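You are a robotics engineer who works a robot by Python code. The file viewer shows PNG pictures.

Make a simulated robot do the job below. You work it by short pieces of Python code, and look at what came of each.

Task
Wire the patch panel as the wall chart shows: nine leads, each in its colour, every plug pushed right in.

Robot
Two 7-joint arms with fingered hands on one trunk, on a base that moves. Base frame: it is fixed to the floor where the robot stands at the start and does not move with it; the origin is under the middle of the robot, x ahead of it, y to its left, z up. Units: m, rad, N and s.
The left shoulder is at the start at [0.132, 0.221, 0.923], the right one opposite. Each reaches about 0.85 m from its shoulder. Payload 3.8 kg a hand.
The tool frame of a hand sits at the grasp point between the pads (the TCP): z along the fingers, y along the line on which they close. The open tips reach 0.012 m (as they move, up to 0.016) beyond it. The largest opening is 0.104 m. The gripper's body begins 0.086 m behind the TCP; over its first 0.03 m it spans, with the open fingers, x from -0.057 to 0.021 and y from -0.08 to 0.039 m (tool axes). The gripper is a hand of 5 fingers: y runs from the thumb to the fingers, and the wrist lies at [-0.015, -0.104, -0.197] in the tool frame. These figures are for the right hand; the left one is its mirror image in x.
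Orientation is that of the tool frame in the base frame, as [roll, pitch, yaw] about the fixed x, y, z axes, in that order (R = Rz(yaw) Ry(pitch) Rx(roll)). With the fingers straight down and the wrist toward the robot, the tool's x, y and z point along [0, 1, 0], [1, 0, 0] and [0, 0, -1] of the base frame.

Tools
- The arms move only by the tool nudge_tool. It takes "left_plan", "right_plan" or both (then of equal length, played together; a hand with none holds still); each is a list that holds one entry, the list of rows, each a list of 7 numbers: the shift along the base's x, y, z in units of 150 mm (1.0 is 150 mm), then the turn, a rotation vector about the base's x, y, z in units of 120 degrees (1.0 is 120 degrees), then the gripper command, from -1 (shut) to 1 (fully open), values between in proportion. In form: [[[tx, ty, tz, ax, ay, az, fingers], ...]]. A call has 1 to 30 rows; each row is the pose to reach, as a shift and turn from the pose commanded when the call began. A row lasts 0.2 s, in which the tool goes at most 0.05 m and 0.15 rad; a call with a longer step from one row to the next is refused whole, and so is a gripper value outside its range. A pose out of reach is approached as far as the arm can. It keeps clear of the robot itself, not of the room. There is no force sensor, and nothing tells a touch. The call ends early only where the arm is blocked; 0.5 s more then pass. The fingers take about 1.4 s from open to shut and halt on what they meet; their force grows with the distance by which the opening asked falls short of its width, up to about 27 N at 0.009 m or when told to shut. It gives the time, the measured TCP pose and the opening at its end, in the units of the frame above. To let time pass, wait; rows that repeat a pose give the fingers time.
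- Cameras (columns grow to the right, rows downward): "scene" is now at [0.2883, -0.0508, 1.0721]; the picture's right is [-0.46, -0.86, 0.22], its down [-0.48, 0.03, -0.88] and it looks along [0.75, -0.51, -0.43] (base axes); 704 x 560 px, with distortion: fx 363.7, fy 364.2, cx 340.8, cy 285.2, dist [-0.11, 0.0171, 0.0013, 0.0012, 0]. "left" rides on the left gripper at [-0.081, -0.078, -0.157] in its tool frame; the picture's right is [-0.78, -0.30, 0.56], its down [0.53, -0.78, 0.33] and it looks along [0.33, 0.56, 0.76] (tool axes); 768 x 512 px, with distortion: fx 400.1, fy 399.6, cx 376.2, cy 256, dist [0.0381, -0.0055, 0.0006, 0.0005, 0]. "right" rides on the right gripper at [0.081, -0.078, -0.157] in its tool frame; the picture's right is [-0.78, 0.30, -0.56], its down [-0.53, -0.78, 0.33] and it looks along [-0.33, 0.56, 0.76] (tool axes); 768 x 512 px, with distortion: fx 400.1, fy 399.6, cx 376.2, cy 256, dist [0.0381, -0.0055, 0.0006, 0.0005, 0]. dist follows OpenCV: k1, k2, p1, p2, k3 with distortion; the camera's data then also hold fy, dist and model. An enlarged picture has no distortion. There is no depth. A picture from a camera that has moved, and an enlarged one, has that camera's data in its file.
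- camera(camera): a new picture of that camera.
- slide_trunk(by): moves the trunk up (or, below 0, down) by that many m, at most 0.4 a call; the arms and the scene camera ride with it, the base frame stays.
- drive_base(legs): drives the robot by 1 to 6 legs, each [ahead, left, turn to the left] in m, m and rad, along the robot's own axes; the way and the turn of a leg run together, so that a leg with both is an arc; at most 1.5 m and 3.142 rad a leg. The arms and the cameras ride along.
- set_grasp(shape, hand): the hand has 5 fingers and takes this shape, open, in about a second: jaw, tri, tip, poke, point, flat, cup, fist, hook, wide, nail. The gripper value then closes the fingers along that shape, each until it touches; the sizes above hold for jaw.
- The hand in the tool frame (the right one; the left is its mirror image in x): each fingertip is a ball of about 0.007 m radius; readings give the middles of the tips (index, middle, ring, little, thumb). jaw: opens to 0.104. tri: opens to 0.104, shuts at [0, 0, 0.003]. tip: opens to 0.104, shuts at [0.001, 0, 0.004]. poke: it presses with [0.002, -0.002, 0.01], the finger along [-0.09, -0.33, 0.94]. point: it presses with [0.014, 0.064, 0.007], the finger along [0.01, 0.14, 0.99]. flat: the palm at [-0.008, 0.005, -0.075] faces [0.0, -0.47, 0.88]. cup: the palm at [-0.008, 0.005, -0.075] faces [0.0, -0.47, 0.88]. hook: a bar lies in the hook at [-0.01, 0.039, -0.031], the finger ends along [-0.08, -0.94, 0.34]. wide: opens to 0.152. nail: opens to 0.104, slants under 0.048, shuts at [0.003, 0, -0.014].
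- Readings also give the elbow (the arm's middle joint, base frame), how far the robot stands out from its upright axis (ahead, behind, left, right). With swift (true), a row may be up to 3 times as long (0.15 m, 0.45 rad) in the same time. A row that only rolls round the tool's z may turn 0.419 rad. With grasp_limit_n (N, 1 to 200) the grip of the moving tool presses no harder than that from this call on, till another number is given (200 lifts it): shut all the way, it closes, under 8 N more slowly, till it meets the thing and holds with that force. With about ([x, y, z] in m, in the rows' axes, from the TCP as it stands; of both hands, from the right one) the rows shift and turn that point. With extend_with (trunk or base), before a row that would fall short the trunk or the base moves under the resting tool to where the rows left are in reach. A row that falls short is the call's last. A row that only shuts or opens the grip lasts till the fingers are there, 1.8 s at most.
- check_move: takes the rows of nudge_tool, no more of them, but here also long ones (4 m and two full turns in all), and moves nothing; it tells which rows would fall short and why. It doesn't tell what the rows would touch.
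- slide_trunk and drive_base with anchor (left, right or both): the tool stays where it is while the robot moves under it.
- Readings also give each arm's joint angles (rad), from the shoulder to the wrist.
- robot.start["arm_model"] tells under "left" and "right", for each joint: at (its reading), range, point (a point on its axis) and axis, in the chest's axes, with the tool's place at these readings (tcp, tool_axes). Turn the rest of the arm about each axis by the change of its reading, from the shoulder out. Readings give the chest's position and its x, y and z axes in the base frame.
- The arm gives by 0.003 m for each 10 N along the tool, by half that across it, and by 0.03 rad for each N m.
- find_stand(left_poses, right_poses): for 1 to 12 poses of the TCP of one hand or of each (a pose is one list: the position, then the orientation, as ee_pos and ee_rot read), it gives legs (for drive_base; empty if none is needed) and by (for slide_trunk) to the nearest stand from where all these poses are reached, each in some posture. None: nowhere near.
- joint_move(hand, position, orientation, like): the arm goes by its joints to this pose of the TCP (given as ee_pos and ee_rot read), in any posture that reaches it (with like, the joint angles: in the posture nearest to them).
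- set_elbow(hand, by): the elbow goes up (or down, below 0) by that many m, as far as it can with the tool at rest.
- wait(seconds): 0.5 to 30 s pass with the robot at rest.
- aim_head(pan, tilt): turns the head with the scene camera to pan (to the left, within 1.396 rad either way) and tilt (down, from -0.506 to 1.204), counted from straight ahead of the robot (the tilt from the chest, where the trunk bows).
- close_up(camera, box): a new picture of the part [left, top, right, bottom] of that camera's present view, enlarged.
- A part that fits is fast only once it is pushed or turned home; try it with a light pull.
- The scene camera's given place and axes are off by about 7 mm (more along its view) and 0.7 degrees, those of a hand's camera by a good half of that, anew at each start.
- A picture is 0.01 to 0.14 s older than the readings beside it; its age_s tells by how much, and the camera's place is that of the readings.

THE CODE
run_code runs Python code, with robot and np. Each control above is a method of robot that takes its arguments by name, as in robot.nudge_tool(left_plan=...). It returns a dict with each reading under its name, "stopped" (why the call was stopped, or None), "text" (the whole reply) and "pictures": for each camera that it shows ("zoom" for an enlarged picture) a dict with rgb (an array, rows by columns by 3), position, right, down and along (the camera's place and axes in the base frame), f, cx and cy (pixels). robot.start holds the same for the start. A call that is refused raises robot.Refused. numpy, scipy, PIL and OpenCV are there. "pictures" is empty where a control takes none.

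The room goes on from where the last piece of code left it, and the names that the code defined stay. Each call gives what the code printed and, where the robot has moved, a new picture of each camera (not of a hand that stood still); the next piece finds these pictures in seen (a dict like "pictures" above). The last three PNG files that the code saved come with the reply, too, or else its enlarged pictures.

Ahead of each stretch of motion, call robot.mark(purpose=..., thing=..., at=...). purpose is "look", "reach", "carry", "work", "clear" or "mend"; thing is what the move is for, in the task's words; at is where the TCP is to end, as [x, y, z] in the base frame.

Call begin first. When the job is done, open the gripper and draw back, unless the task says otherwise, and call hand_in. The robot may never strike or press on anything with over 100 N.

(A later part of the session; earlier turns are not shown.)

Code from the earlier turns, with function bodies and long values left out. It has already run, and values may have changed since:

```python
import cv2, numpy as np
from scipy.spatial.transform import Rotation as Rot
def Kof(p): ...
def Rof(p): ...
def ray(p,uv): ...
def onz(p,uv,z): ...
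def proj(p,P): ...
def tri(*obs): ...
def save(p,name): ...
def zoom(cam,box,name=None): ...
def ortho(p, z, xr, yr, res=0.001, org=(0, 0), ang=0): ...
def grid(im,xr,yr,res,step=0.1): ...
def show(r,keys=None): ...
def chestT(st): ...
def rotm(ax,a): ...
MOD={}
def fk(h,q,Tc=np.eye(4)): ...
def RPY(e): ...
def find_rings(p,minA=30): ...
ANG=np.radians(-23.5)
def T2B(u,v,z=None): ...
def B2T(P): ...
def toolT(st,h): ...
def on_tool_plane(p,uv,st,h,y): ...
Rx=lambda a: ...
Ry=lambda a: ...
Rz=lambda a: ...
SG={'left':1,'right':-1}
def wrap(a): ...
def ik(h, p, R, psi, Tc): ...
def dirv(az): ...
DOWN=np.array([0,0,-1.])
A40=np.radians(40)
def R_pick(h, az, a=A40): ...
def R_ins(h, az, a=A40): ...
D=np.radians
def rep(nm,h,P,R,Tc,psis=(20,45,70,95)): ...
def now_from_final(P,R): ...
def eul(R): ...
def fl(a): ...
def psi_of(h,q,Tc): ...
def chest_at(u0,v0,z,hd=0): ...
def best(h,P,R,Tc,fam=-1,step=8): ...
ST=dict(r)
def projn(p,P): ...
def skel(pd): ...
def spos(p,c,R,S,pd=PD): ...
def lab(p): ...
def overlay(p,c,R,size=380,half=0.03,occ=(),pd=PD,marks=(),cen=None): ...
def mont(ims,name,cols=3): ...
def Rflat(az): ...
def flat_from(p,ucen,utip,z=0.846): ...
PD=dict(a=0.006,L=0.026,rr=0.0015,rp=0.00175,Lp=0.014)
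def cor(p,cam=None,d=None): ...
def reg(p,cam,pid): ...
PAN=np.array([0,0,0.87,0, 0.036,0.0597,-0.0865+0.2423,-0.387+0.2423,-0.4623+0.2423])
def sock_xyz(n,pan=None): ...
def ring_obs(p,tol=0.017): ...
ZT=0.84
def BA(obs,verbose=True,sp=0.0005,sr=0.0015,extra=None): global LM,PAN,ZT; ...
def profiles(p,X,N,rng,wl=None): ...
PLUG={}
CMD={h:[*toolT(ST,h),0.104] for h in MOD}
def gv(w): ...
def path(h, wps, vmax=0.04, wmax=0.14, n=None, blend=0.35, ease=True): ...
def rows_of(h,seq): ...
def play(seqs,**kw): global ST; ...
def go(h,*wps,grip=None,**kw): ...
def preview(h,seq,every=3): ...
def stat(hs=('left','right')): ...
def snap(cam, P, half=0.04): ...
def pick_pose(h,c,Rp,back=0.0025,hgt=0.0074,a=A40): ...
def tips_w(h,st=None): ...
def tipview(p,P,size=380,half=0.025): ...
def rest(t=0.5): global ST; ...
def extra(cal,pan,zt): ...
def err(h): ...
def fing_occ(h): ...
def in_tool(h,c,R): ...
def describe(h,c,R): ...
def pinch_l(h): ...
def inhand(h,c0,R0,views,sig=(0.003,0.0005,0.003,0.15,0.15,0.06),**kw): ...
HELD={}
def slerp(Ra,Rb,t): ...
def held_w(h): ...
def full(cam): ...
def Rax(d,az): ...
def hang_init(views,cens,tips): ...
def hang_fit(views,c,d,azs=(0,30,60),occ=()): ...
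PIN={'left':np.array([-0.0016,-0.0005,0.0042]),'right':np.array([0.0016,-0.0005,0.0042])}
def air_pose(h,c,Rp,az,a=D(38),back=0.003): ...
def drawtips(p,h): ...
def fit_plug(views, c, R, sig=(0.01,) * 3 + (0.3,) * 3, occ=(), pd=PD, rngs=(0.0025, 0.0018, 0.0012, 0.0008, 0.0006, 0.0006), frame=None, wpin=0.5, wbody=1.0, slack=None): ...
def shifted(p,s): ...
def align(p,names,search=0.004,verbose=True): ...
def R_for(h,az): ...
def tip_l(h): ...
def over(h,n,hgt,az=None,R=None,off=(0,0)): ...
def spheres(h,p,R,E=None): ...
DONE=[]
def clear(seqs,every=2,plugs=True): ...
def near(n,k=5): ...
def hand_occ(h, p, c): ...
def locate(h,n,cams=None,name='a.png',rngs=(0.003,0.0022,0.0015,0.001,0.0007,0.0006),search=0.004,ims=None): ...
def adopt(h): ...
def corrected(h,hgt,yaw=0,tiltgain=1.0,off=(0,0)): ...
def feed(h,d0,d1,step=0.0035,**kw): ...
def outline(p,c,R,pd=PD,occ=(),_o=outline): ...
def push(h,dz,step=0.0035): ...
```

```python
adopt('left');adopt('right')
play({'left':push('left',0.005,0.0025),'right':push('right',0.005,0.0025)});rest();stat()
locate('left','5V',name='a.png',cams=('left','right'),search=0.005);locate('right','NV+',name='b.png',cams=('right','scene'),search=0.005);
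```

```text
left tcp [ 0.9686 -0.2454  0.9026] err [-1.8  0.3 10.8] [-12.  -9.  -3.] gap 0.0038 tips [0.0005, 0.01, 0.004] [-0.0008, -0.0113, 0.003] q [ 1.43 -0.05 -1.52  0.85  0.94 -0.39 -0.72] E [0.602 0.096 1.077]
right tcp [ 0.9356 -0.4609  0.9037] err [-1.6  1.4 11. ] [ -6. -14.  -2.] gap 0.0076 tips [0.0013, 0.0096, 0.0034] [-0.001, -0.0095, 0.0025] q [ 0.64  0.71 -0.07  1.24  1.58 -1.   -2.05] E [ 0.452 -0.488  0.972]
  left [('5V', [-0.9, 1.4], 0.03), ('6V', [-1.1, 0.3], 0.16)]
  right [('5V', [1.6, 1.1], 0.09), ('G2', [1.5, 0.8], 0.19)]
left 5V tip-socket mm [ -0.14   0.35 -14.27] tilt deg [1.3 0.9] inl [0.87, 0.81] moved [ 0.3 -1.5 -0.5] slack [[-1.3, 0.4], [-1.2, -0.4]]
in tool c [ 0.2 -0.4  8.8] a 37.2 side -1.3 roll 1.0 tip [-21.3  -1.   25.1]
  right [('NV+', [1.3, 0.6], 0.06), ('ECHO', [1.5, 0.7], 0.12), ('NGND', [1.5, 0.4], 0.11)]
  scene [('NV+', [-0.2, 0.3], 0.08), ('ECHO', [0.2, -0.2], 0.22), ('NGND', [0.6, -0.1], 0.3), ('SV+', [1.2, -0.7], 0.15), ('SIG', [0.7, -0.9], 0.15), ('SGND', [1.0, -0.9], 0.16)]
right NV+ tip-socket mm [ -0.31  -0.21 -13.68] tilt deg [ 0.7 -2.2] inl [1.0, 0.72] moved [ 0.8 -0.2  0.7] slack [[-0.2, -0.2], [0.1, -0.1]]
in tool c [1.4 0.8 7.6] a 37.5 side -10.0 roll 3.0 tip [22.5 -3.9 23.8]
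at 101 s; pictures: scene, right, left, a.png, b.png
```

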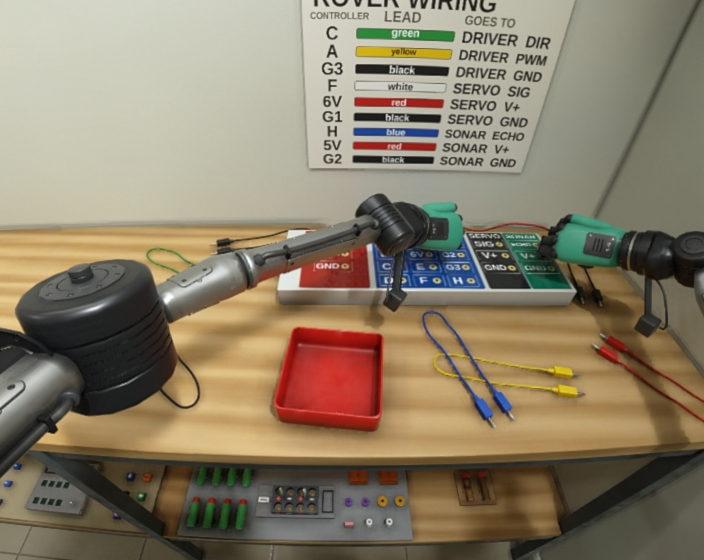

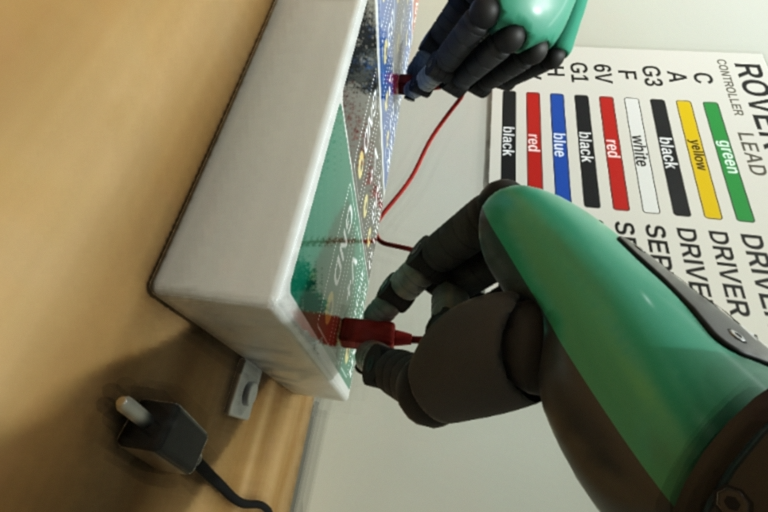

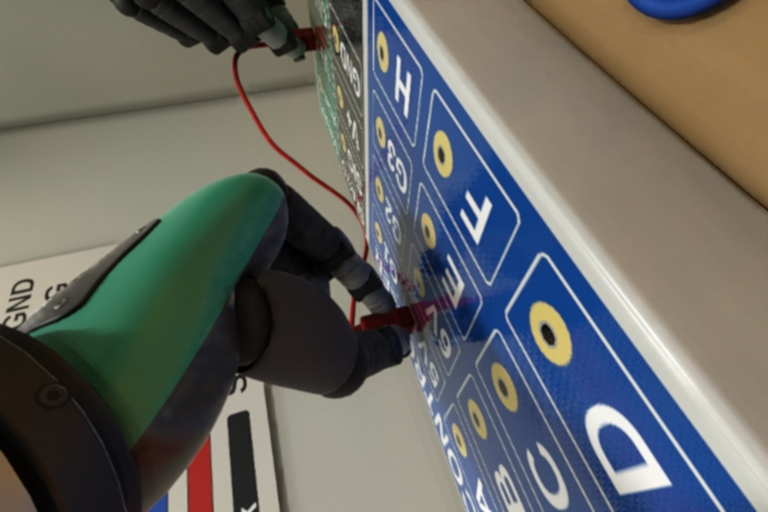

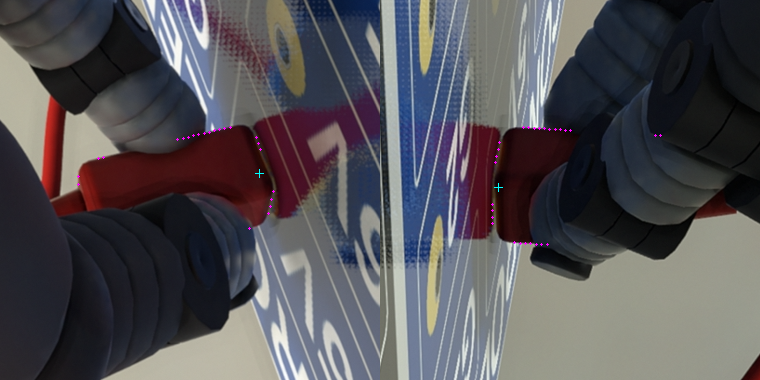

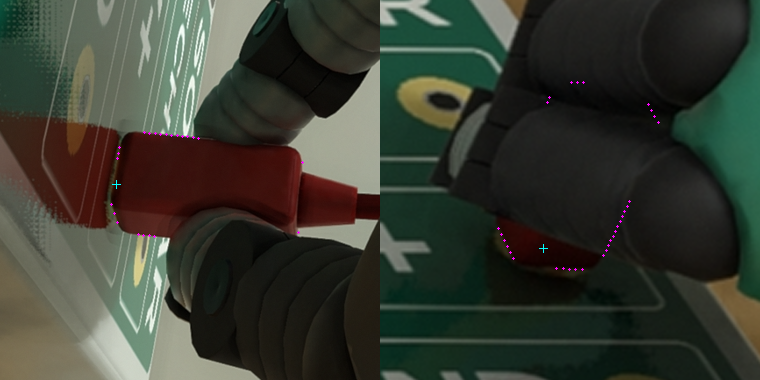

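```python
adopt('left');adopt('right')
robot.mark(purpose='work',thing='red lead: light pull on both plugs',at=fl(toolT(ST,'left')[0]))
play({'left':push('left',-0.0138,0.005),'right':push('right',-0.014,0.005)});rest();stat()
locate('left','5V',name='a.png',cams=('left','right'),search=0.005);locate('right','NV+',name='b.png',cams=('right','scene'),search=0.005);
```

```text
left tcp [ 0.9714 -0.2453  0.9048] err [ 0.8 -0.7 -0.8] [ 0. -0.  1.] gap 0.0032 tips [0.0005, 0.01, 0.004] [-0.0048, -0.0113, 0.0038] q [ 1.44 -0.04 -1.51  0.87  0.95 -0.41 -0.73] E [0.598 0.098 1.081]
right tcp [ 0.9373 -0.4619  0.906 ] err [-0.4 -0.2 -0.7] [-1.  1.  1.] gap 0.0064 tips [0.0013, 0.0096, 0.0034] [0.0009, -0.0113, 0.0024] q [ 0.65  0.72 -0.08  1.25  1.57 -1.01 -2.02] E [ 0.454 -0.489  0.976]
  left [('5V', [-1.3, -0.3], 0.08), ('6V', [-1.3, -0.5], 0.16)]
  right [('5V', [-0.6, 1.6], 0.1), ('G2', [-0.6, 1.3], 0.21)]
left 5V tip-socket mm [ -0.42   0.58 -13.9 ] tilt deg [-1.3 -0.9] inl [0.82, 0.89] moved [-1.8  0.9 -1.7] slack [[-0.7, 0.2], [-0.6, -0.2]]
in tool c [-2.2 -1.3  8.4] a 35.4 side 1.0 roll 0.9 tip [-24.2  -0.8  24. ]
  right [('NV+', [-0.7, 1.8], 0.07), ('ECHO', [-0.5, 1.8], 0.11), ('NGND', [-0.5, 1.3], 0.12)]
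  scene [('NV+', [-0.1, 0.1], 0.09), ('ECHO', [0.2, -0.2], 0.22), ('NGND', [0.6, -0.1], 0.3), ('SV+', [0.7, -0.9], 0.15), ('SIG', [1.0, -0.8], 0.15), ('SGND', [1.0, -0.8], 0.15)]
right NV+ tip-socket mm [  0.08  -0.14 -13.64] tilt deg [ 0.3 -0.2] inl [0.96, 0.86] moved [-1.1  0.1 -2.1] slack [[-0.3, -0.3], [0.1, -0.1]]
in tool c [3.7 0.5 8.1] a 37.8 side -7.8 roll 1.2 tip [24.9 -3.2 24.5]
at 103 s; pictures: scene, left, a.png, b.png
```

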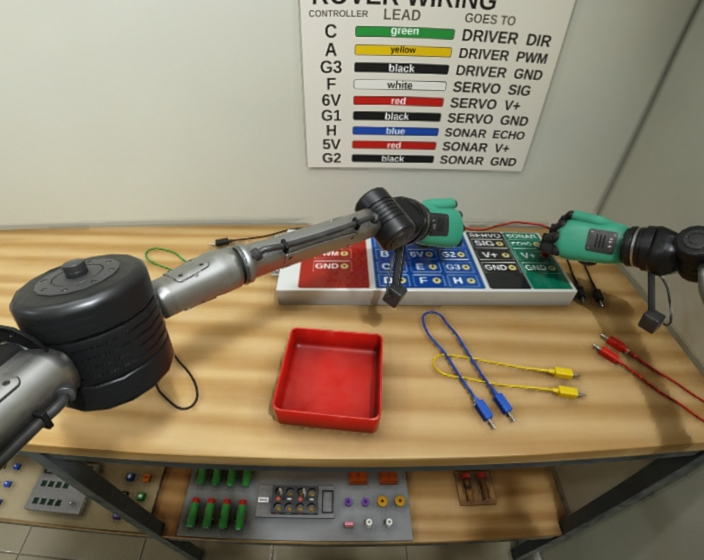

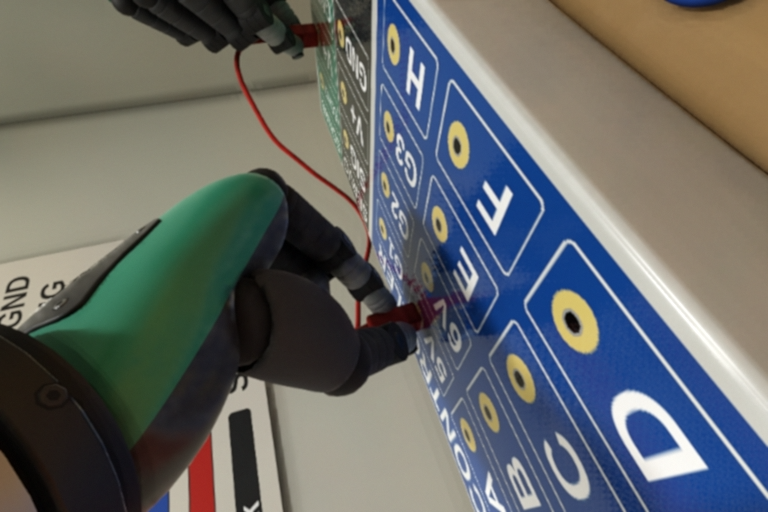

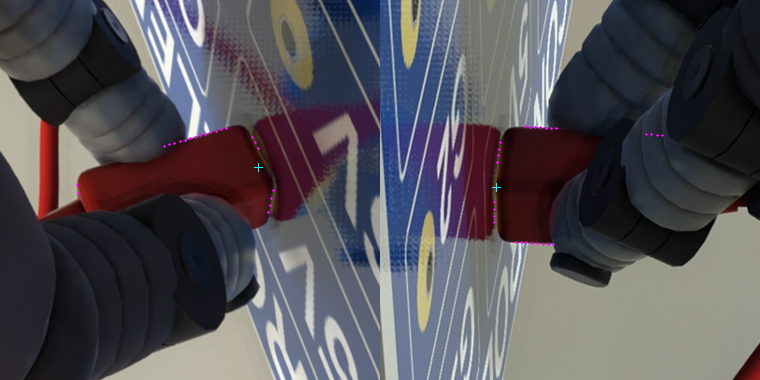

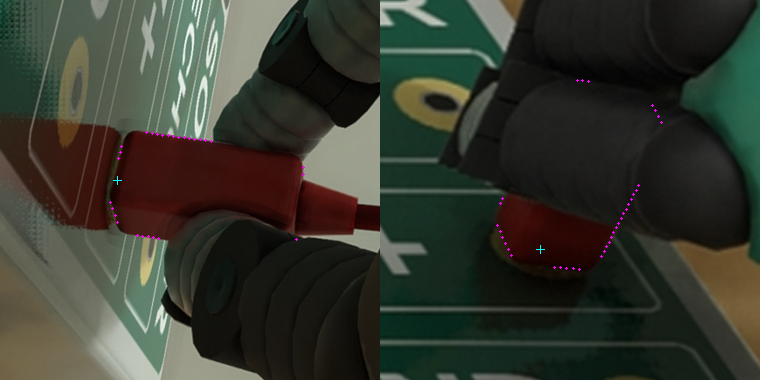

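```python
DONE+=['5V','NV+']
for n in PLUG:
    if n+'_c' in LM: PLUG[n]=(LM[n+'_c'].copy(),PLUG[n][1])
Tc=chestT(ST)
for n,(c,Rp) in PLUG.items():
    if n[:2]=='r1': continue
    s=''
    for h in MOD:
        P,R=pick_pose(h,c,Rp);b=best(h,P,R,Tc)
        s+=' | '+h+(' none' if b is None else ' psi%d d%.2f m%.2f %s E%s'%(b[1],b[5],b[3],np.round(b[2],1),np.round(b[4],2)))
    print(n,np.round(B2T(c),3),round(float(np.degrees(wrap(np.arctan2(Rp[1,2],Rp[0,2])-ANG)))),s)
```

```text
wa [0.708 0.28  0.855] -158  | left psi72 d0.58 m0.16 [ 1.   0.9 -0.9  0.9  2.  -1.8 -1. ] E[0.48 0.36 1.05] | right none
wb [0.72  0.25  0.855] -158  | left psi72 d0.58 m0.21 [ 1.1  0.9 -0.9  1.   2.  -1.8 -0.9] E[0.49 0.35 1.05] | right none
ga [0.889 0.153 0.855] -121  | left psi40 d0.60 m0.59 [ 1.1  0.5 -0.5  0.7  1.6 -1.4 -0.5] E[0.55 0.27 1.03] | right none
gb [0.916 0.136 0.855] -122  | left none | right none
k2a [1.015 0.151 0.855] 105  | left none | right none
k2b [0.985 0.142 0.855] 108  | left none | right none
ba [ 0.655 -0.271  0.855] -162  | left psi56 d0.54 m0.50 [ 1.1  0.1 -1.2  1.3  1.7 -1.1 -0.1] E[0.57 0.14 1.  ] | right psi80 d0.53 m0.17 [ 1.2  0.7 -1.3  1.3  2.1 -1.8 -1. ] E[ 0.54 -0.48  1.06]
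bb [ 0.664 -0.3    0.855] -162  | left psi56 d0.56 m0.39 [ 1.2 -0.  -1.2  1.1  1.7 -1.1 -0.2] E[0.57 0.11 1.01] | right psi80 d0.54 m0.12 [ 1.2  0.7 -1.3  1.3  2.1 -1.9 -1.1] E[ 0.53 -0.48  1.06]
k1a [0.784 0.244 0.855] 40  | left psi-8 d0.45 m0.14 [ 0.4 -0.2 -0.1  1.7 -1.1 -1.9  2.2] E[0.43 0.09 0.89] | right none
k1b [0.807 0.22  0.855] 45  | left psi-8 d0.49 m0.06 [ 0.6 -0.2 -0.1  1.5 -1.1 -1.9  2.3] E[0.47 0.08 0.91] | right none
ya [ 0.678 -0.398  0.855] -102  | left psi48 d0.50 m0.31 [ 1.  -0.1 -1.3  1.5  0.3 -1.   1.6] E[0.54 0.08 0.96] | right psi112 d0.51 m0.02 [ 1.7  0.6 -2.1  1.4  1.9 -2.  -2. ] E[ 0.57 -0.45  1.15]
yb [ 0.71  -0.405  0.855] -102  | left psi48 d0.52 m0.26 [ 1.  -0.1 -1.3  1.4  0.4 -0.9  1.5] E[0.54 0.07 0.97] | right psi120 d0.54 m0.05 [ 1.8  0.5 -2.2  1.2  2.  -2.  -2.1] E[ 0.59 -0.43  1.16]
r2a [ 0.74  -0.495  0.855] 40  | left none | right psi40 d0.35 m0.37 [-0.3  0.5  0.5  2.1  0.6 -1.   1. ] E[ 0.25 -0.46  0.91]
r2b [ 0.76  -0.52   0.855] 39  | left none | right psi40 d0.38 m0.49 [-0.2  0.6  0.5  2.   0.6 -1.   1. ] E[ 0.27 -0.47  0.92]
k3a [ 0.876 -0.515  0.855] 167  | left none | right none
k3b [ 0.868 -0.546  0.855] 166  | left none | right none
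at 103 s; pictures: none, as the robot has not moved
```

```python
def release(h,w=0.026):
    p,R,g=CMD[h];return [(p,R,w)]
def retreat_wp(h,d=0.045,w=0.026):
    p,R,g=CMD[h];return (p-d*R[:,2]+[0,0,0.012],R,w,0.02)
def chk(seqs):
    for h,s in seqs.items():
        k=max(1,int(np.ceil(len(s)/30)));ss=[x for x in s[::-1][::k][::-1]]
        t=robot.check_move(**{h+'_plan':[rows_of(h,ss)]})['text'];print(h,t.split('\n')[0][:300])
def pick_pose(h,c,Rp,back=0.003,hgt=0.0088,a=A40,daz=0):
    az=np.arctan2(Rp[1,2],Rp[0,2]);R=R_pick(h,az+D(daz),a);g=c-back*dirv(az);g[2]=ZT+hgt;return g-R@PIN[h],R
Pg,Rg=pick_pose('left',*PLUG['k1a'],daz=-5);print(B2T(Pg))
Rm=R_pick('left',ANG+D(-30));Ra=CMD['left'][1]
sl=path('left',[retreat_wp('left'),(T2B(0.85,-0.04,1.04),slerp(Ra,Rm,0.55),0.026),(T2B(0.80,0.15,0.98),slerp(Rm,Rg,0.3),0.026),(Pg-0.04*Rg[:,2],Rg,0.026)],wmax=0.145)
RPARK=(T2B(0.875,-0.21,1.05),R_ins('right',ANG+D(25)),0.034)
sr=path('right',[retreat_wp('right',0.035),(T2B(0.90,-0.36,1.03),R_ins('right',ANG+D(5)),0.03),RPARK],vmax=0.025)
print(len(sl),len(sr));clear({'left':sl,'right':sr});preview('left',sl,4);chk({'left':sl,'right':sr})
```

```text
[0.7777 0.2404 0.8601]
31 15
clear: [('l:margin', 0.101, 28, 6), ('l:panel', 0.028, 0, 'idx1'), ('l:p:5V', 0.02, 0, 'idx1'), ('r:panel', 0.026, 0, 'th1'), ('r:side', 0.02, 0, 'wrist'), ('r:p:NV+', 0.017, 0, 'idx1')]
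0 [ 0.964 -0.245  0.913] ('psi64 d0.58 m0.37', array([ 1.3, -0. , -1.3,  0.9,  0.8, -0.5, -0.8]), array([0.59, 0.1 , 1.05]))
4 [ 0.921 -0.212  0.96 ] ('psi64 d0.51 m0.59', array([ 1.3,  0.2, -1.2,  1.4,  0.5, -0.7, -0.3]), array([0.59, 0.17, 1.04]))
8 [ 0.89  -0.137  0.995] ('psi56 d0.44 m0.74', array([ 1.1,  0.4, -1.1,  1.8,  0.1, -1. ,  0.3]), array([0.56, 0.22, 1.01]))
12 [ 0.859 -0.062  1.029] ('psi56 d0.38 m0.48', array([ 1. ,  0.5, -1. ,  2. ,  0. , -1.3,  0.9]), array([0.54, 0.26, 1.  ]))
16 [0.837 0.01  1.024] ('psi32 d0.34 m0.34', array([ 0.7,  0.3, -0.6,  2.2, -0.3, -1.5,  1. ]), array([0.48, 0.22, 0.92]))
20 [0.818 0.081 1.002] ('psi16 d0.33 m0.30', array([ 0.5,  0.2, -0.4,  2.2, -0.5, -1.6,  1.3]), array([0.44, 0.17, 0.89]))
24 [0.798 0.15  0.975] ('psi8 d0.34 m0.20', array([ 0.4,  0.1, -0.3,  2.2, -0.6, -1.8,  1.6]), array([0.43, 0.15, 0.88]))
28 [0.768 0.206 0.914] ('psi0 d0.38 m0.10', array([ 0.4, -0.1, -0.2,  2. , -1. , -1.9,  1.9]), array([0.41, 0.12, 0.88]))
30 [0.757 0.226 0.891] ('psi-8 d0.41 m0.12', array([ 0.4, -0.2, -0.1,  1.9, -1.1, -1.9,  2. ]), array([0.41, 0.09, 0.88]))
left every row is in reach
right every row is in reach
at 103 s; pictures: scene
```

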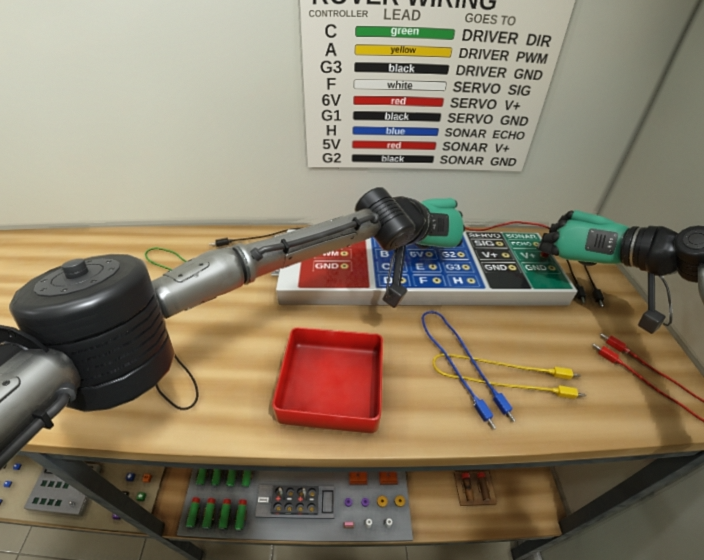

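```python
def leave(seqs,k,thing,nxt,at):
    robot.mark(purpose='clear',thing=thing,at=fl(next(iter(seqs.values()))[k-1][0]))
    if not play({h:release(h)+s[:k] for h,s in seqs.items()}): return False
    robot.mark(purpose='reach',thing=nxt,at=fl(at))
    return play({h:s[k:] for h,s in seqs.items() if len(s)>k})
leave({'left':sl,'right':sr},5,'red lead','black lead, first plug',Pg);rest();stat()
def refit_flat(h,n,views=None,occ=None):
    c,R=PLUG[n];c=c.copy();c[2]=ZT+0.006;views=views or [snap(h,c,0.035)];occ=[(P,P,0.009) for P in tips_w(h)]+fing_occ(h) if occ is None else occ
    c2,R2,inl=fit_plug(views,c,R,(0.004,0.004,1e-5,0.2,1e-4,1e-4),occ=occ);print(n,B2T(c2),'moved',np.round(B2T(c2-c)*1000,1),'az %.1f'%np.degrees(wrap(np.arctan2(R2[1,2],R2[0,2])-ANG)),inl)
    PLUG[n]=(c2,R2);return [overlay(v,c2,R2,occ=occ) for v in views]
ims=refit_flat('left','k1a');mont(ims,'a.png')
save(zoom('scene',[370,190,590,320]),'b.png')
```

```text
left tcp [0.756  0.2254 0.8902] err [-0.6 -0.1 -0.5] [-4.  4.  4.] gap 0.0278 tips [-0.0011, 0.0187, 0.003] [0.0002, -0.0195, 0.0026] q [ 0.38 -0.02 -0.22  1.9  -1.   -2.01  2.11] E [0.418 0.128 0.88 ]
right tcp [ 0.876  -0.2102  1.051 ] err [ 0.8 -0.6  1. ] [-4.  1.  0.] gap 0.0322 tips [0.0001, 0.0226, 0.0041] [-0.0009, -0.0236, 0.0035] q [ 1.    0.59 -0.39  1.59  1.55 -1.38 -1.74] E [ 0.524 -0.456  1.016]
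k1a [0.7841 0.2451 0.8551] moved [0.6 1.  0. ] az 40.6 [0.72]
at 112 s; pictures: scene, right, left, a.png, b.png
```

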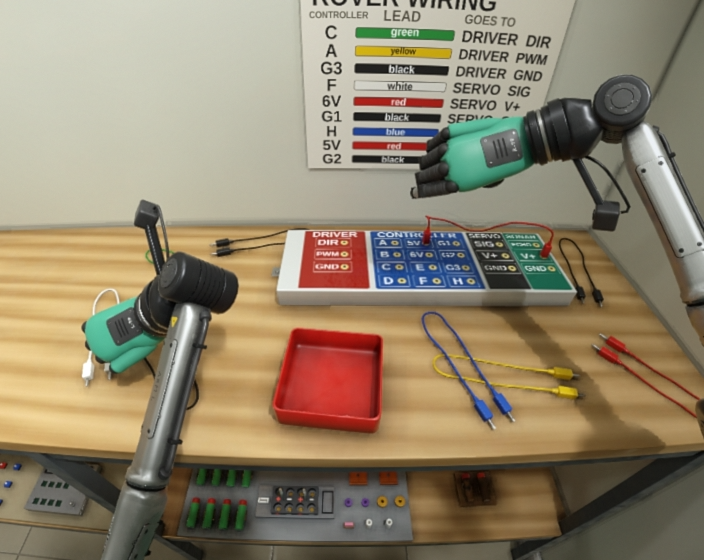

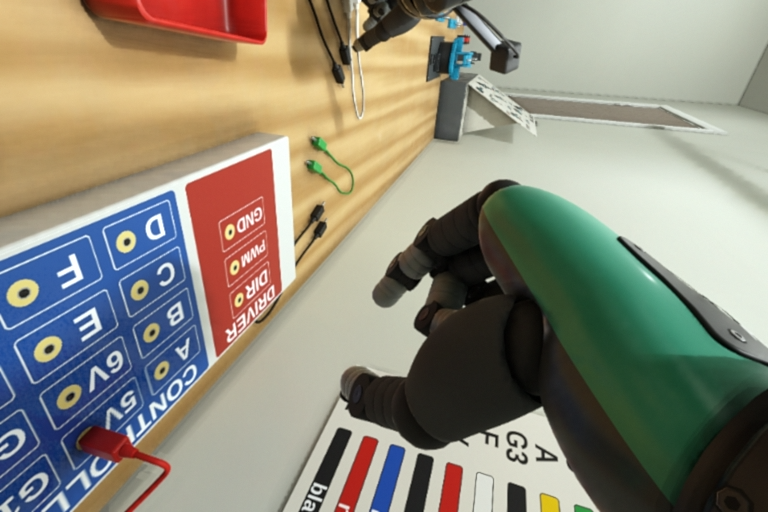

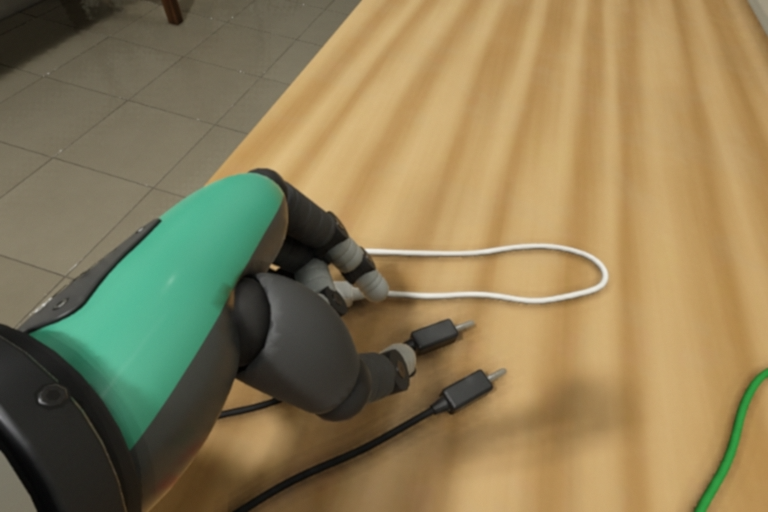

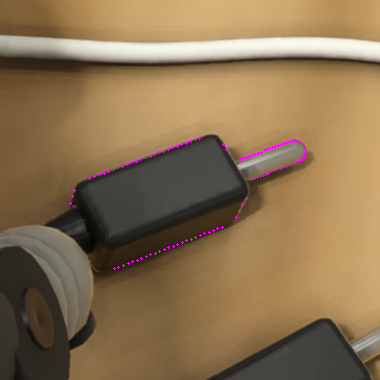

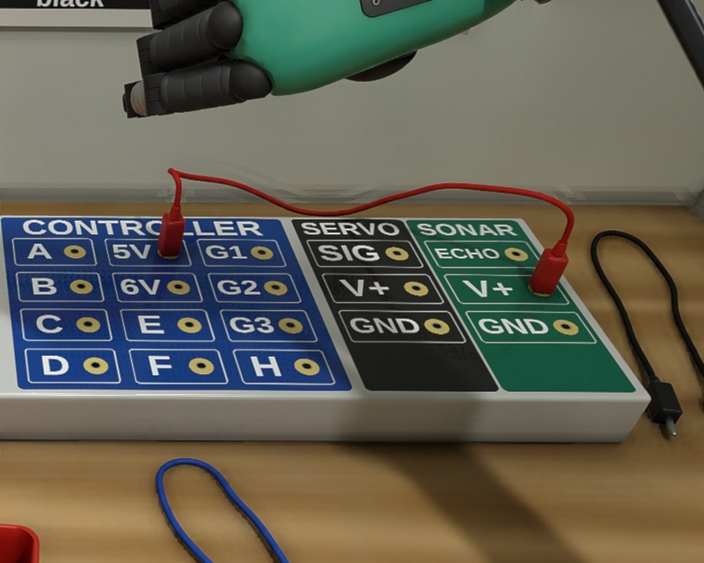

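```python
def grasp_flat(h,n,thing,daz=0,w=0.022,hgt=0.0085,a=A40):
    Pg,Rg=pick_pose(h,*PLUG[n],daz=daz,hgt=hgt,a=a);Pc=Pg-0.5*err(h)
    robot.mark(purpose='reach',thing=thing,at=fl(Pg))
    s=path(h,[(Pc,Rg,w)],vmax=0.014)
    ok=play({h:s+[(Pc,Rg,w),(Pc,Rg,0.0)]},grasp_limit_n=18);rest();stat([h])
    z=snap(h,PLUG[n][0],0.028);c,R,occ=inhand(h,*PLUG[n],[z]);print(B2T(c));mont([overlay(z,c,R,450,0.027,occ=occ)],'a.png')
grasp_flat('left','k1a','black lead, first plug',daz=-6)
```

```text
left tcp [0.7779 0.241  0.8605] err [-0.8 -0.2  0.4] [-6. -2.  6.] gap 0.0076 tips [-0.0027, 0.0114, 0.0037] [-0.0018, -0.0098, 0.0035] q [ 0.39 -0.02 -0.17  1.78 -0.96 -1.91  2.18] E [0.424 0.129 0.88 ]
in tool c [-2.4  1.1 10.7] a 38.9 side 8.0 roll -1.2 tip [-23.2   4.8  27.5]
 inl [0.46] pinch [-2.3  0.8  3.6] along 4.5 across 5.4
[0.7845 0.2468 0.8539]
at 115 s; pictures: scene, left, a.png
```

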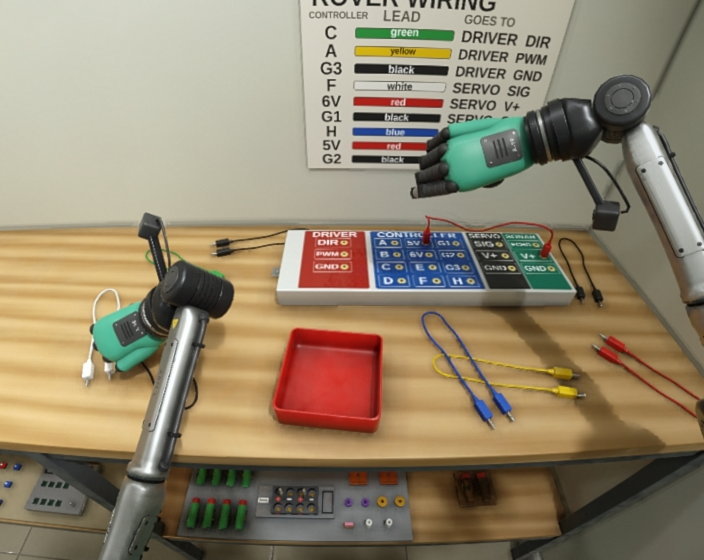

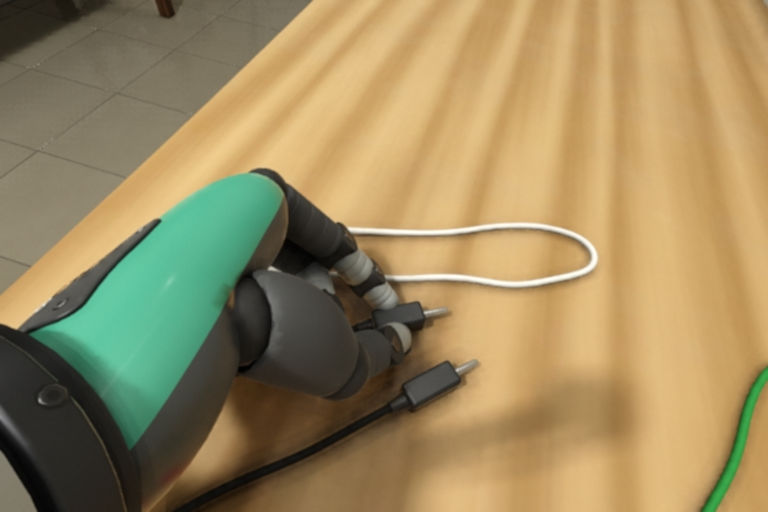

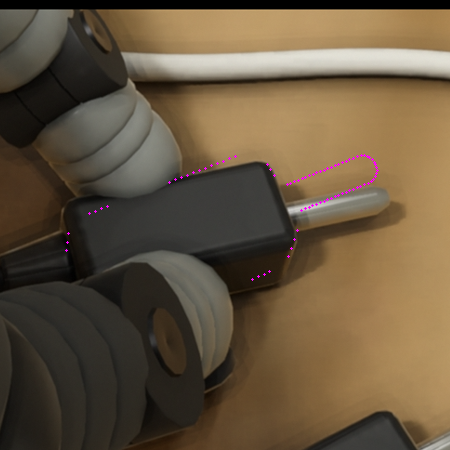

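```python
def nominal(h,a=40,along=0.003,across=0.002):
    p,Rt=toolT(ST,h);d=np.array([-SG[h]*np.cos(D(a)),0,np.sin(D(a))]);x=np.cross([0,SG[h],0],d);Rl=np.c_[x,np.cross(d,x),d]
    return p+Rt@(pinch_l(h)+along*d+across*x),Rt@Rl
def measure_grip(h,a=40,across=0.002,name='a.png'):
    c0,R0_=nominal(h,a,across=across);z=snap(h,c0,0.028);c,R,occ=inhand(h,c0,R0_,[z],sig=(0.003,0.0005,0.003,0.12,0.04,0.05));mont([overlay(z,c,R,450,0.027,occ=occ)],name)
measure_grip('left')
P0,Ra,_=CMD['left'];Rb=R_ins('left',ANG+D(0));Rm=R_pick('left',ANG+D(-30))
wps=[(P0+[0,0,0.04],slerp(Ra,Rm,0.15),0,0.02),(T2B(0.81,0.21,1.03),Rm,0),(T2B(0.83,0.19,1.27),slerp(Rm,Rb,0.7),0),(T2B(0.86,-0.08,1.35),Rb,0,0.03)]
seq=path('left',wps,wmax=0.145);print(len(seq));clear({'left':seq});chk({'left':seq})
```

```text
in tool c [-2.4  0.9  9.3] a 39.0 side -2.4 roll -0.7 tip [-23.4  -0.2  26.3]
 inl [0.86] pinch [-2.3  0.8  3.6] along 3.7 across 4.4
33
clear: [('l:margin', 0.13, 0, 6), ('l:table', 0.02, 0, 'little')]
left left hand would fall short: row 15 (row 15: joint 2, 6 at its end (1 is at the shoulder); short by 0.036 m and 3.648 rad; another posture of the arm reaches the last pose; with extend_with the robot looks for a place from which the rows are in reach)
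at 115 s; pictures: scene, a.png
```

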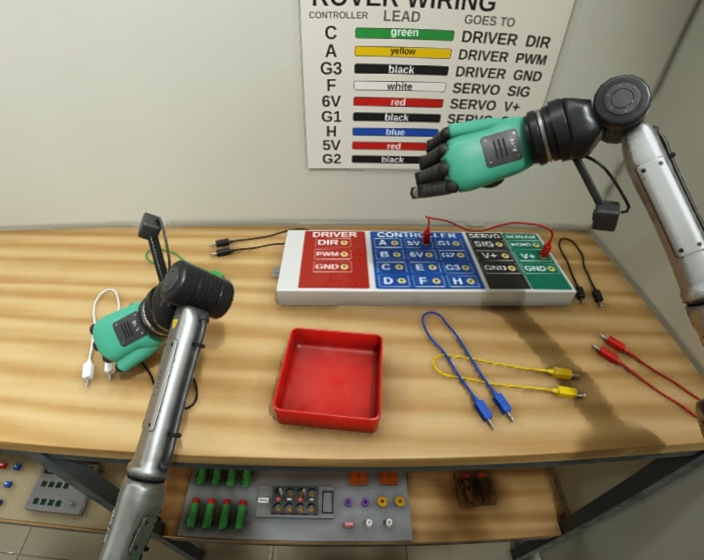

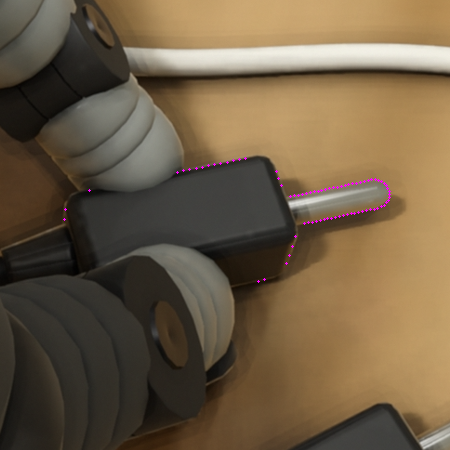

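```python
def rows_of(h,seq):
    p0,Rc,_=CMD[h];out=[];last=np.zeros(3)
    for p,R,g in seq:
        v=Rot.from_matrix(R@Rc.T).as_rotvec();n=np.linalg.norm(v)
        if n>2 and np.linalg.norm(v*(1-2*np.pi/n)-last)<np.linalg.norm(v-last): v=v*(1-2*np.pi/n)
        last=v;out.append([*fl((p-p0)/0.15),*fl(v/D(120)),gv(g)])
    return out
def chk(seqs):
    ok=True
    for h,s in seqs.items():
        k=max(1,int(np.ceil(len(s)/30)));ss=[x for x in s[::-1][::k][::-1]]
        t=robot.check_move(**{h+'_plan':[rows_of(h,ss)]})['text'].split('\n')[0]
        if not t.startswith('every'): print(h,t[:400]);ok=False
    return ok
if chk({'left':seq}):
    robot.mark(purpose='carry',thing='black lead',at=fl(seq[-1][0]))
    play({'left':seq});rest(3.0);stat(['left'])
```

```text
left tcp [ 0.8598 -0.0805  1.3508] err [-0.4 -0.4  0.8] [-5. -3.  5.] gap 0.0075 tips [-0.0012, 0.0112, 0.0035] [-0.0017, -0.0104, 0.003] q [ 1.86  0.2  -0.65  1.29  1.16 -1.52 -0.92] E [0.603 0.181 1.22 ]
at 125 s; pictures: scene, left
```

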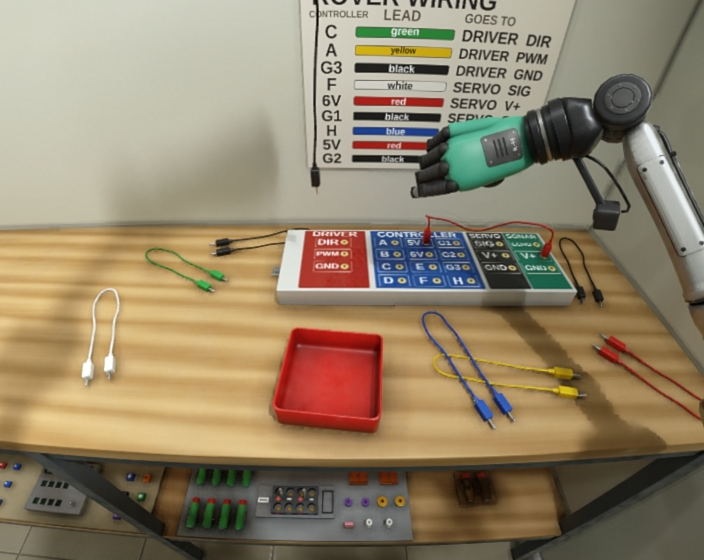

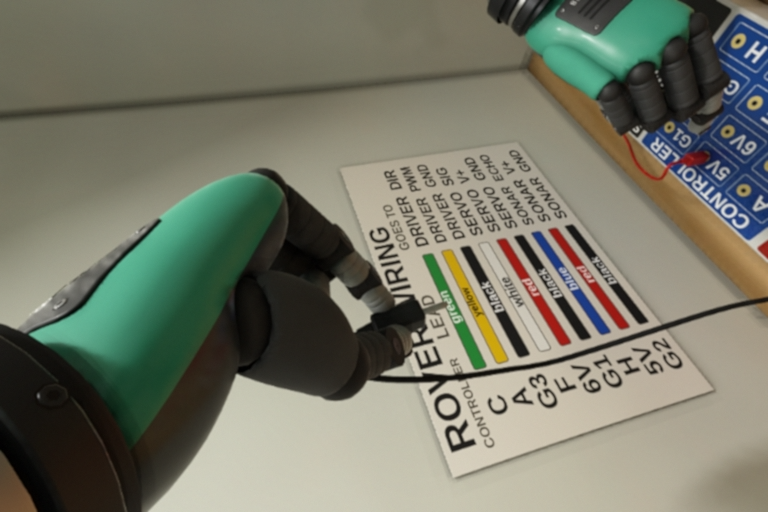

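```python
ps=full('scene');X=onz(ps,(315,177),1.05);print(B2T(X))
zs=snap('scene',X,0.03);zr=snap('right',X,0.07);save(zs,'a.png');save(zr,'b.png')
```

```text
[ 0.9062 -0.0493  1.05  ]
at 125 s; pictures: a.png, b.png
```

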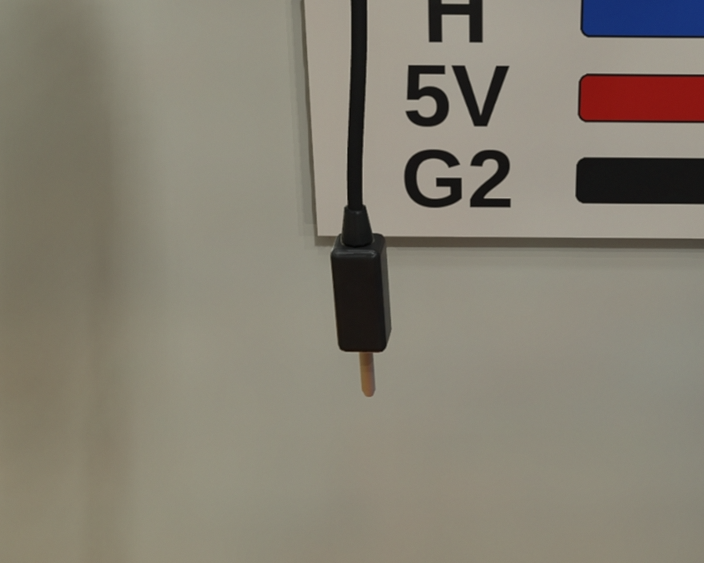

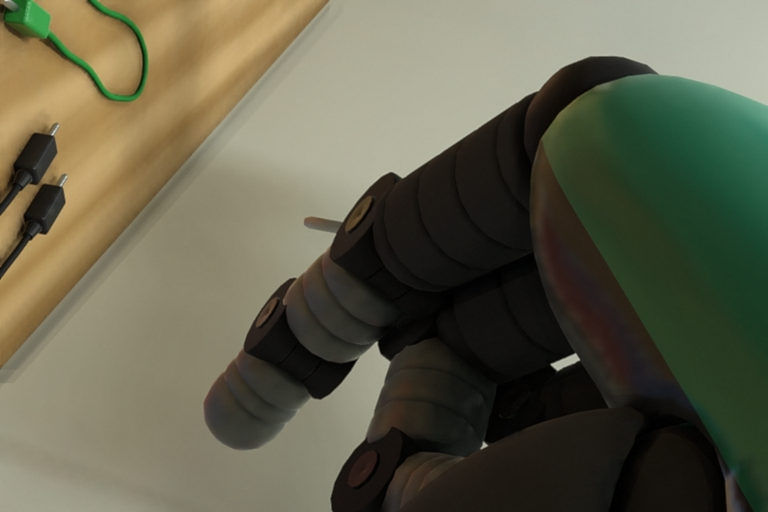

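```python
t,e=tri((zs,(368,391)),(zr,(310,223)));print(B2T(t),e)
zr['occ']=[(t+[0,0,0.012],t+[0,0,0.05],0.012)];zr['occ']=[(t+[0,0,0.024],t+[0,0,0.05],0.014)]
d=T2B(0,-0.07,-1.0);d/=np.linalg.norm(d)
CH,RH=hang_fit([zs,zr],t-0.02525*d,d,azs=(-15,15));mont([overlay(zs,CH,RH),overlay(zr,CH,RH,occ=zr['occ'])],'a.png')
```

```text
[ 0.8993 -0.0511  1.0276] [np.float64(0.0003716626810771275), np.float64(0.0003716626810768975)]
hang [ 0.8993 -0.0505  1.0531] axis [ 0.0009 -0.0287 -0.9996] face az -4 [0.97, 0.89]
at 125 s; pictures: a.png
```

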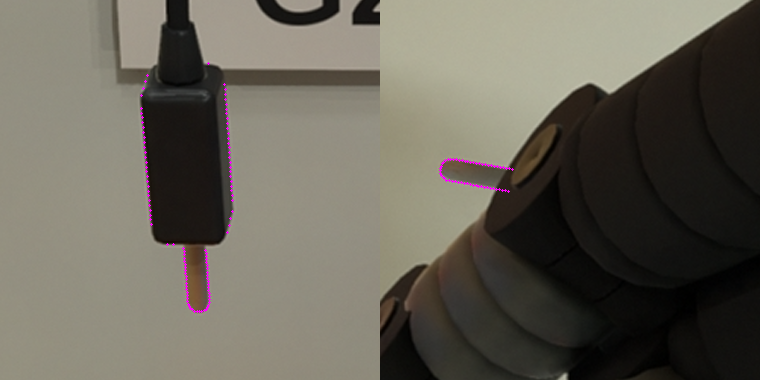

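```python
PIN['right']=np.array([0.0006,-0.0005,0.003]);PIN['left']=np.array([-0.0018,-0.0003,0.0036])
def pre_air(h,az,thing,side=None):
    P,R,f=air_pose(h,CH,RH,ANG+D(az));p0,R0_,_=CMD[h];wps=[(P-0.035*f,R,0.032)]
    if side is not None: wps=[(P-0.055*f+T2B(0,side,0),slerp(R0_,R,0.7),0.034)]+wps
    s=path(h,wps,vmax=0.03);clear({h:s})
    if not chk({h:s}): return
    robot.mark(purpose='reach',thing=thing,at=fl(P));play({h:s});rest();stat([h])
def recheck_air(h,cams):
    global CH,RH
    vs=[snap(c,CH,0.03) for c in cams]
    for v in vs: v['occ']=hand_occ(h,v,CH) if v['cam']==h else []
    c,R,inl=fit_plug(vs,CH,RH,(0.0015,0.0015,0.0015,0.06,0.06,0.1),rngs=(0.003,0.002,0.0012,0.0008,0.0006),wpin=0.7,slack=[0]+[0.001]*(len(vs)-1))
    print('moved',np.round(B2T(c-CH)*1000,1),'axis',B2T(R[:,2]),'face %.0f'%((np.degrees(np.arctan2(R[1,0],R[0,0])-ANG)+45)%90-45),inl);CH,RH=c,R
    mont([overlay(shifted(v,fit_plug.shift.get(i,(0,0))),c,R,occ=v['occ']) for i,v in enumerate(vs)],'a.png')
pre_air('right',-4,'black lead, second plug',side=-0.04);recheck_air('right',['right'])
```

```text
clear: []
right tcp [ 0.862  -0.0477  1.0595] err [-0.6 -0.4  1.2] [ 1. -1. -0.] gap 0.0322 tips [0.0001, 0.0226, 0.0041] [-0.0009, -0.0236, 0.0035] q [ 1.1   0.3  -0.76  1.84  0.65 -1.25 -0.79] E [ 0.567 -0.37   1.01 ]
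moved [-0.6  0.7 -1.5] axis [-0.0187 -0.0367 -0.9992] face -5 [0.87]
at 128 s; pictures: scene, right, a.png
```

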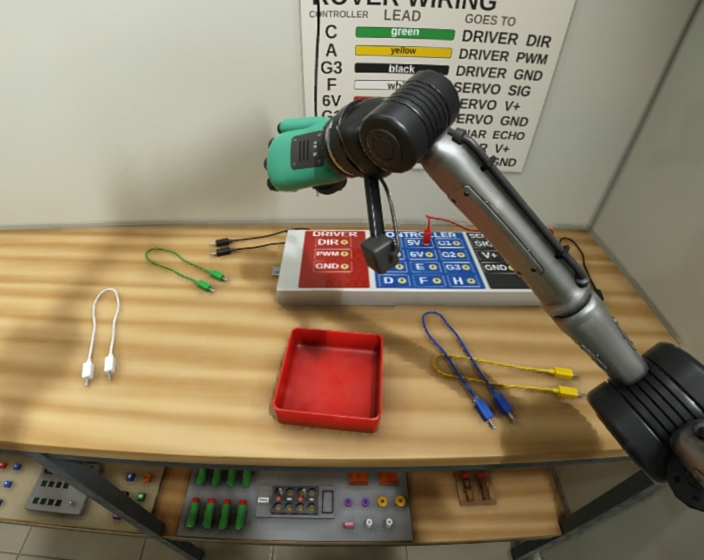

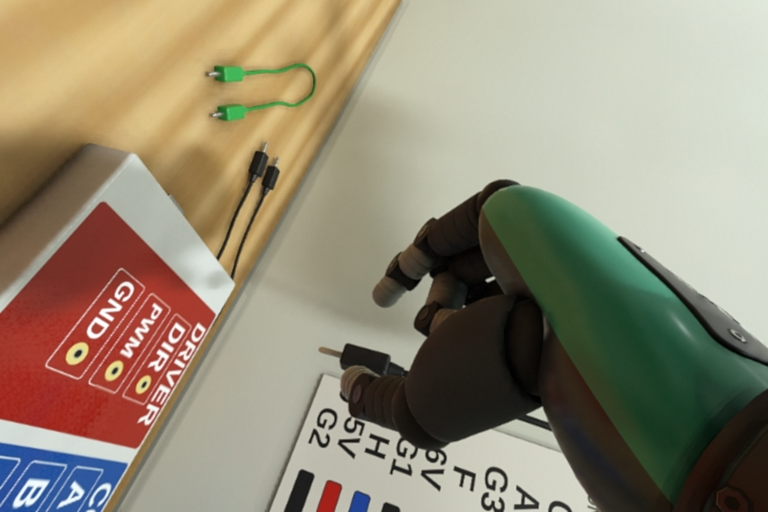

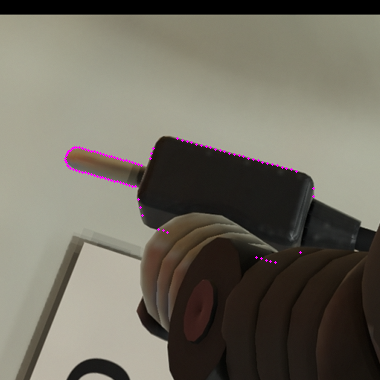

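```python
def grasp_air(h,az,thing,fwd=0.0007):
    P,R,f=air_pose(h,CH,RH,ANG+D(az));Pc=P-0.5*err(h)+fwd*f
    robot.mark(purpose='reach',thing=thing,at=fl(P))
    s=path(h,[(Pc,R,0.028)],vmax=0.012)
    play({h:s+[(Pc,R,0.028),(Pc,R,0.0)]},grasp_limit_n=18);rest();stat([h])
    c0,R0_=nominal(h,38,across=0.001);z=snap(h,c0,0.028)
    c,R,occ=inhand(h,c0,R0_,[z],sig=(0.003,0.0005,0.003,0.12,0.04,0.05),rngs=(0.004,0.003,0.002,0.0012,0.0008,0.0006));mont([overlay(z,c,R,450,0.027,occ=occ)],'a.png')
grasp_air('right',-4,'black lead, second plug')
```

```text
right tcp [ 0.8982 -0.048   1.057 ] err [0.6 0.4 0.7] [ 0. -1.  0.] gap 0.0071 tips [0.0019, 0.0095, 0.004] [0.0, -0.0122, 0.0021] q [ 1.15  0.26 -0.76  1.68  0.69 -1.2  -0.86] E [ 0.579 -0.357  1.02 ]
in tool c [ 5.6 -0.5  0.9] a 38.7 side -5.2 roll 0.8 tip [26.6 -2.9 17.8]
 inl [1.0] pinch [ 1.  -1.4  3. ] along 2.2 across -4.6
at 131 s; pictures: scene, right, a.png
```

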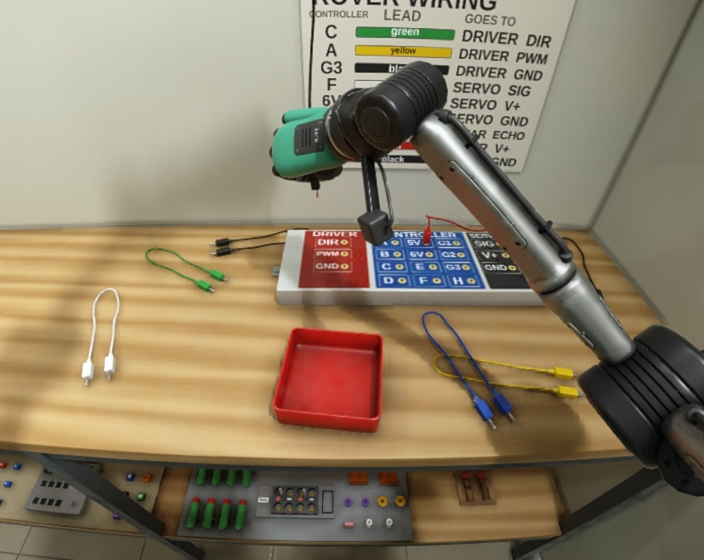

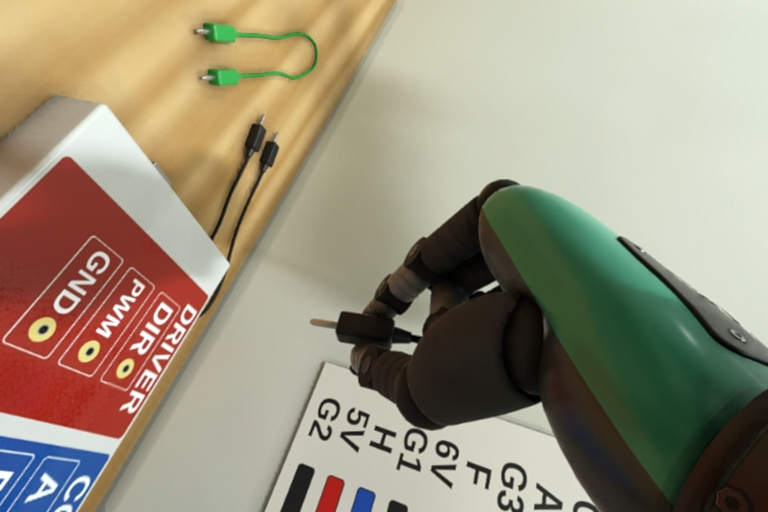

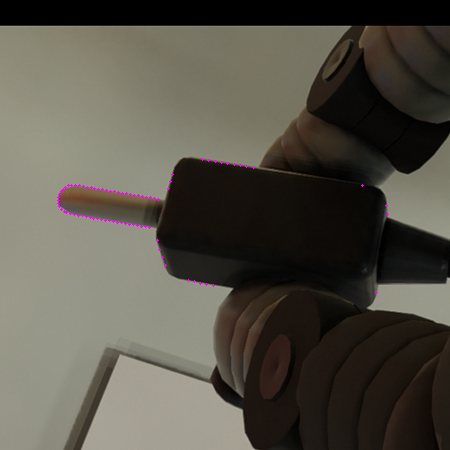

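```python
def resync():
    for h in MOD: CMD[h][:2]=toolT(ST,h)
HELD['right']=(HELD['right'][0]+np.array([-0.0013,0.001,0.0019]),HELD['right'][1])
robot.mark(purpose='carry',thing='black lead to G1 and SERVO GND',at=fl(CMD['right'][0]+DOWN*0.08))
r=robot.slide_trunk(by=-0.08);ST=dict(r);print(r['stopped']);rest();stat();resync();show(ST,['chest','trunk'])
for hl,hr in ((0,10),(-8,15),(-12,20)):
    print(hl,hr);clear({'left':[over('left','G1',0.006,hl)],'right':[over('right','SGND',0.006,hr)]})
```

```text
None
left tcp [ 0.8604 -0.0803  1.2699] err [  0.2  -0.4 -80.1] [-5. -2.  4.] gap 0.0084 tips [-0.0012, 0.0112, 0.0035] [-0.0017, -0.0104, 0.003] q [ 1.93  0.14 -0.52  1.38  1.07 -1.64 -0.88] E [0.634 0.167 1.122]
right tcp [ 0.8971 -0.0493  0.978 ] err [ -0.9  -0.3 -78.3] [ 0. -1.  0.] gap 0.007 tips [0.0019, 0.0095, 0.004] [0.0013, -0.0121, 0.0022] q [ 1.26  0.3  -0.78  1.81  0.69 -1.26 -0.78] E [ 0.604 -0.366  0.931]
trunk travel left (down, up) [-0.152, 0.305]
chest position [0.2542, -0.1971, 1.074]
chest axes [[0.8905, -0.3858, -0.2411], [0.3975, 0.9176, 0.0], [0.2212, -0.0958, 0.9705]]
0 10
clear: [('l:p:5V', 0.019, 0, 'th1'), ('h:', 0.027, 0, 'idx3/ring')]
-8 15
clear: [('l:p:5V', 0.015, 0, 'th1'), ('h:', 0.036, 0, 'idx2/idx1')]
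-12 20
clear: [('l:p:5V', 0.013, 0, 'th1'), ('h:', 0.039, 0, 'idx2/idx1')]
at 133 s; pictures: scene, right, left
```

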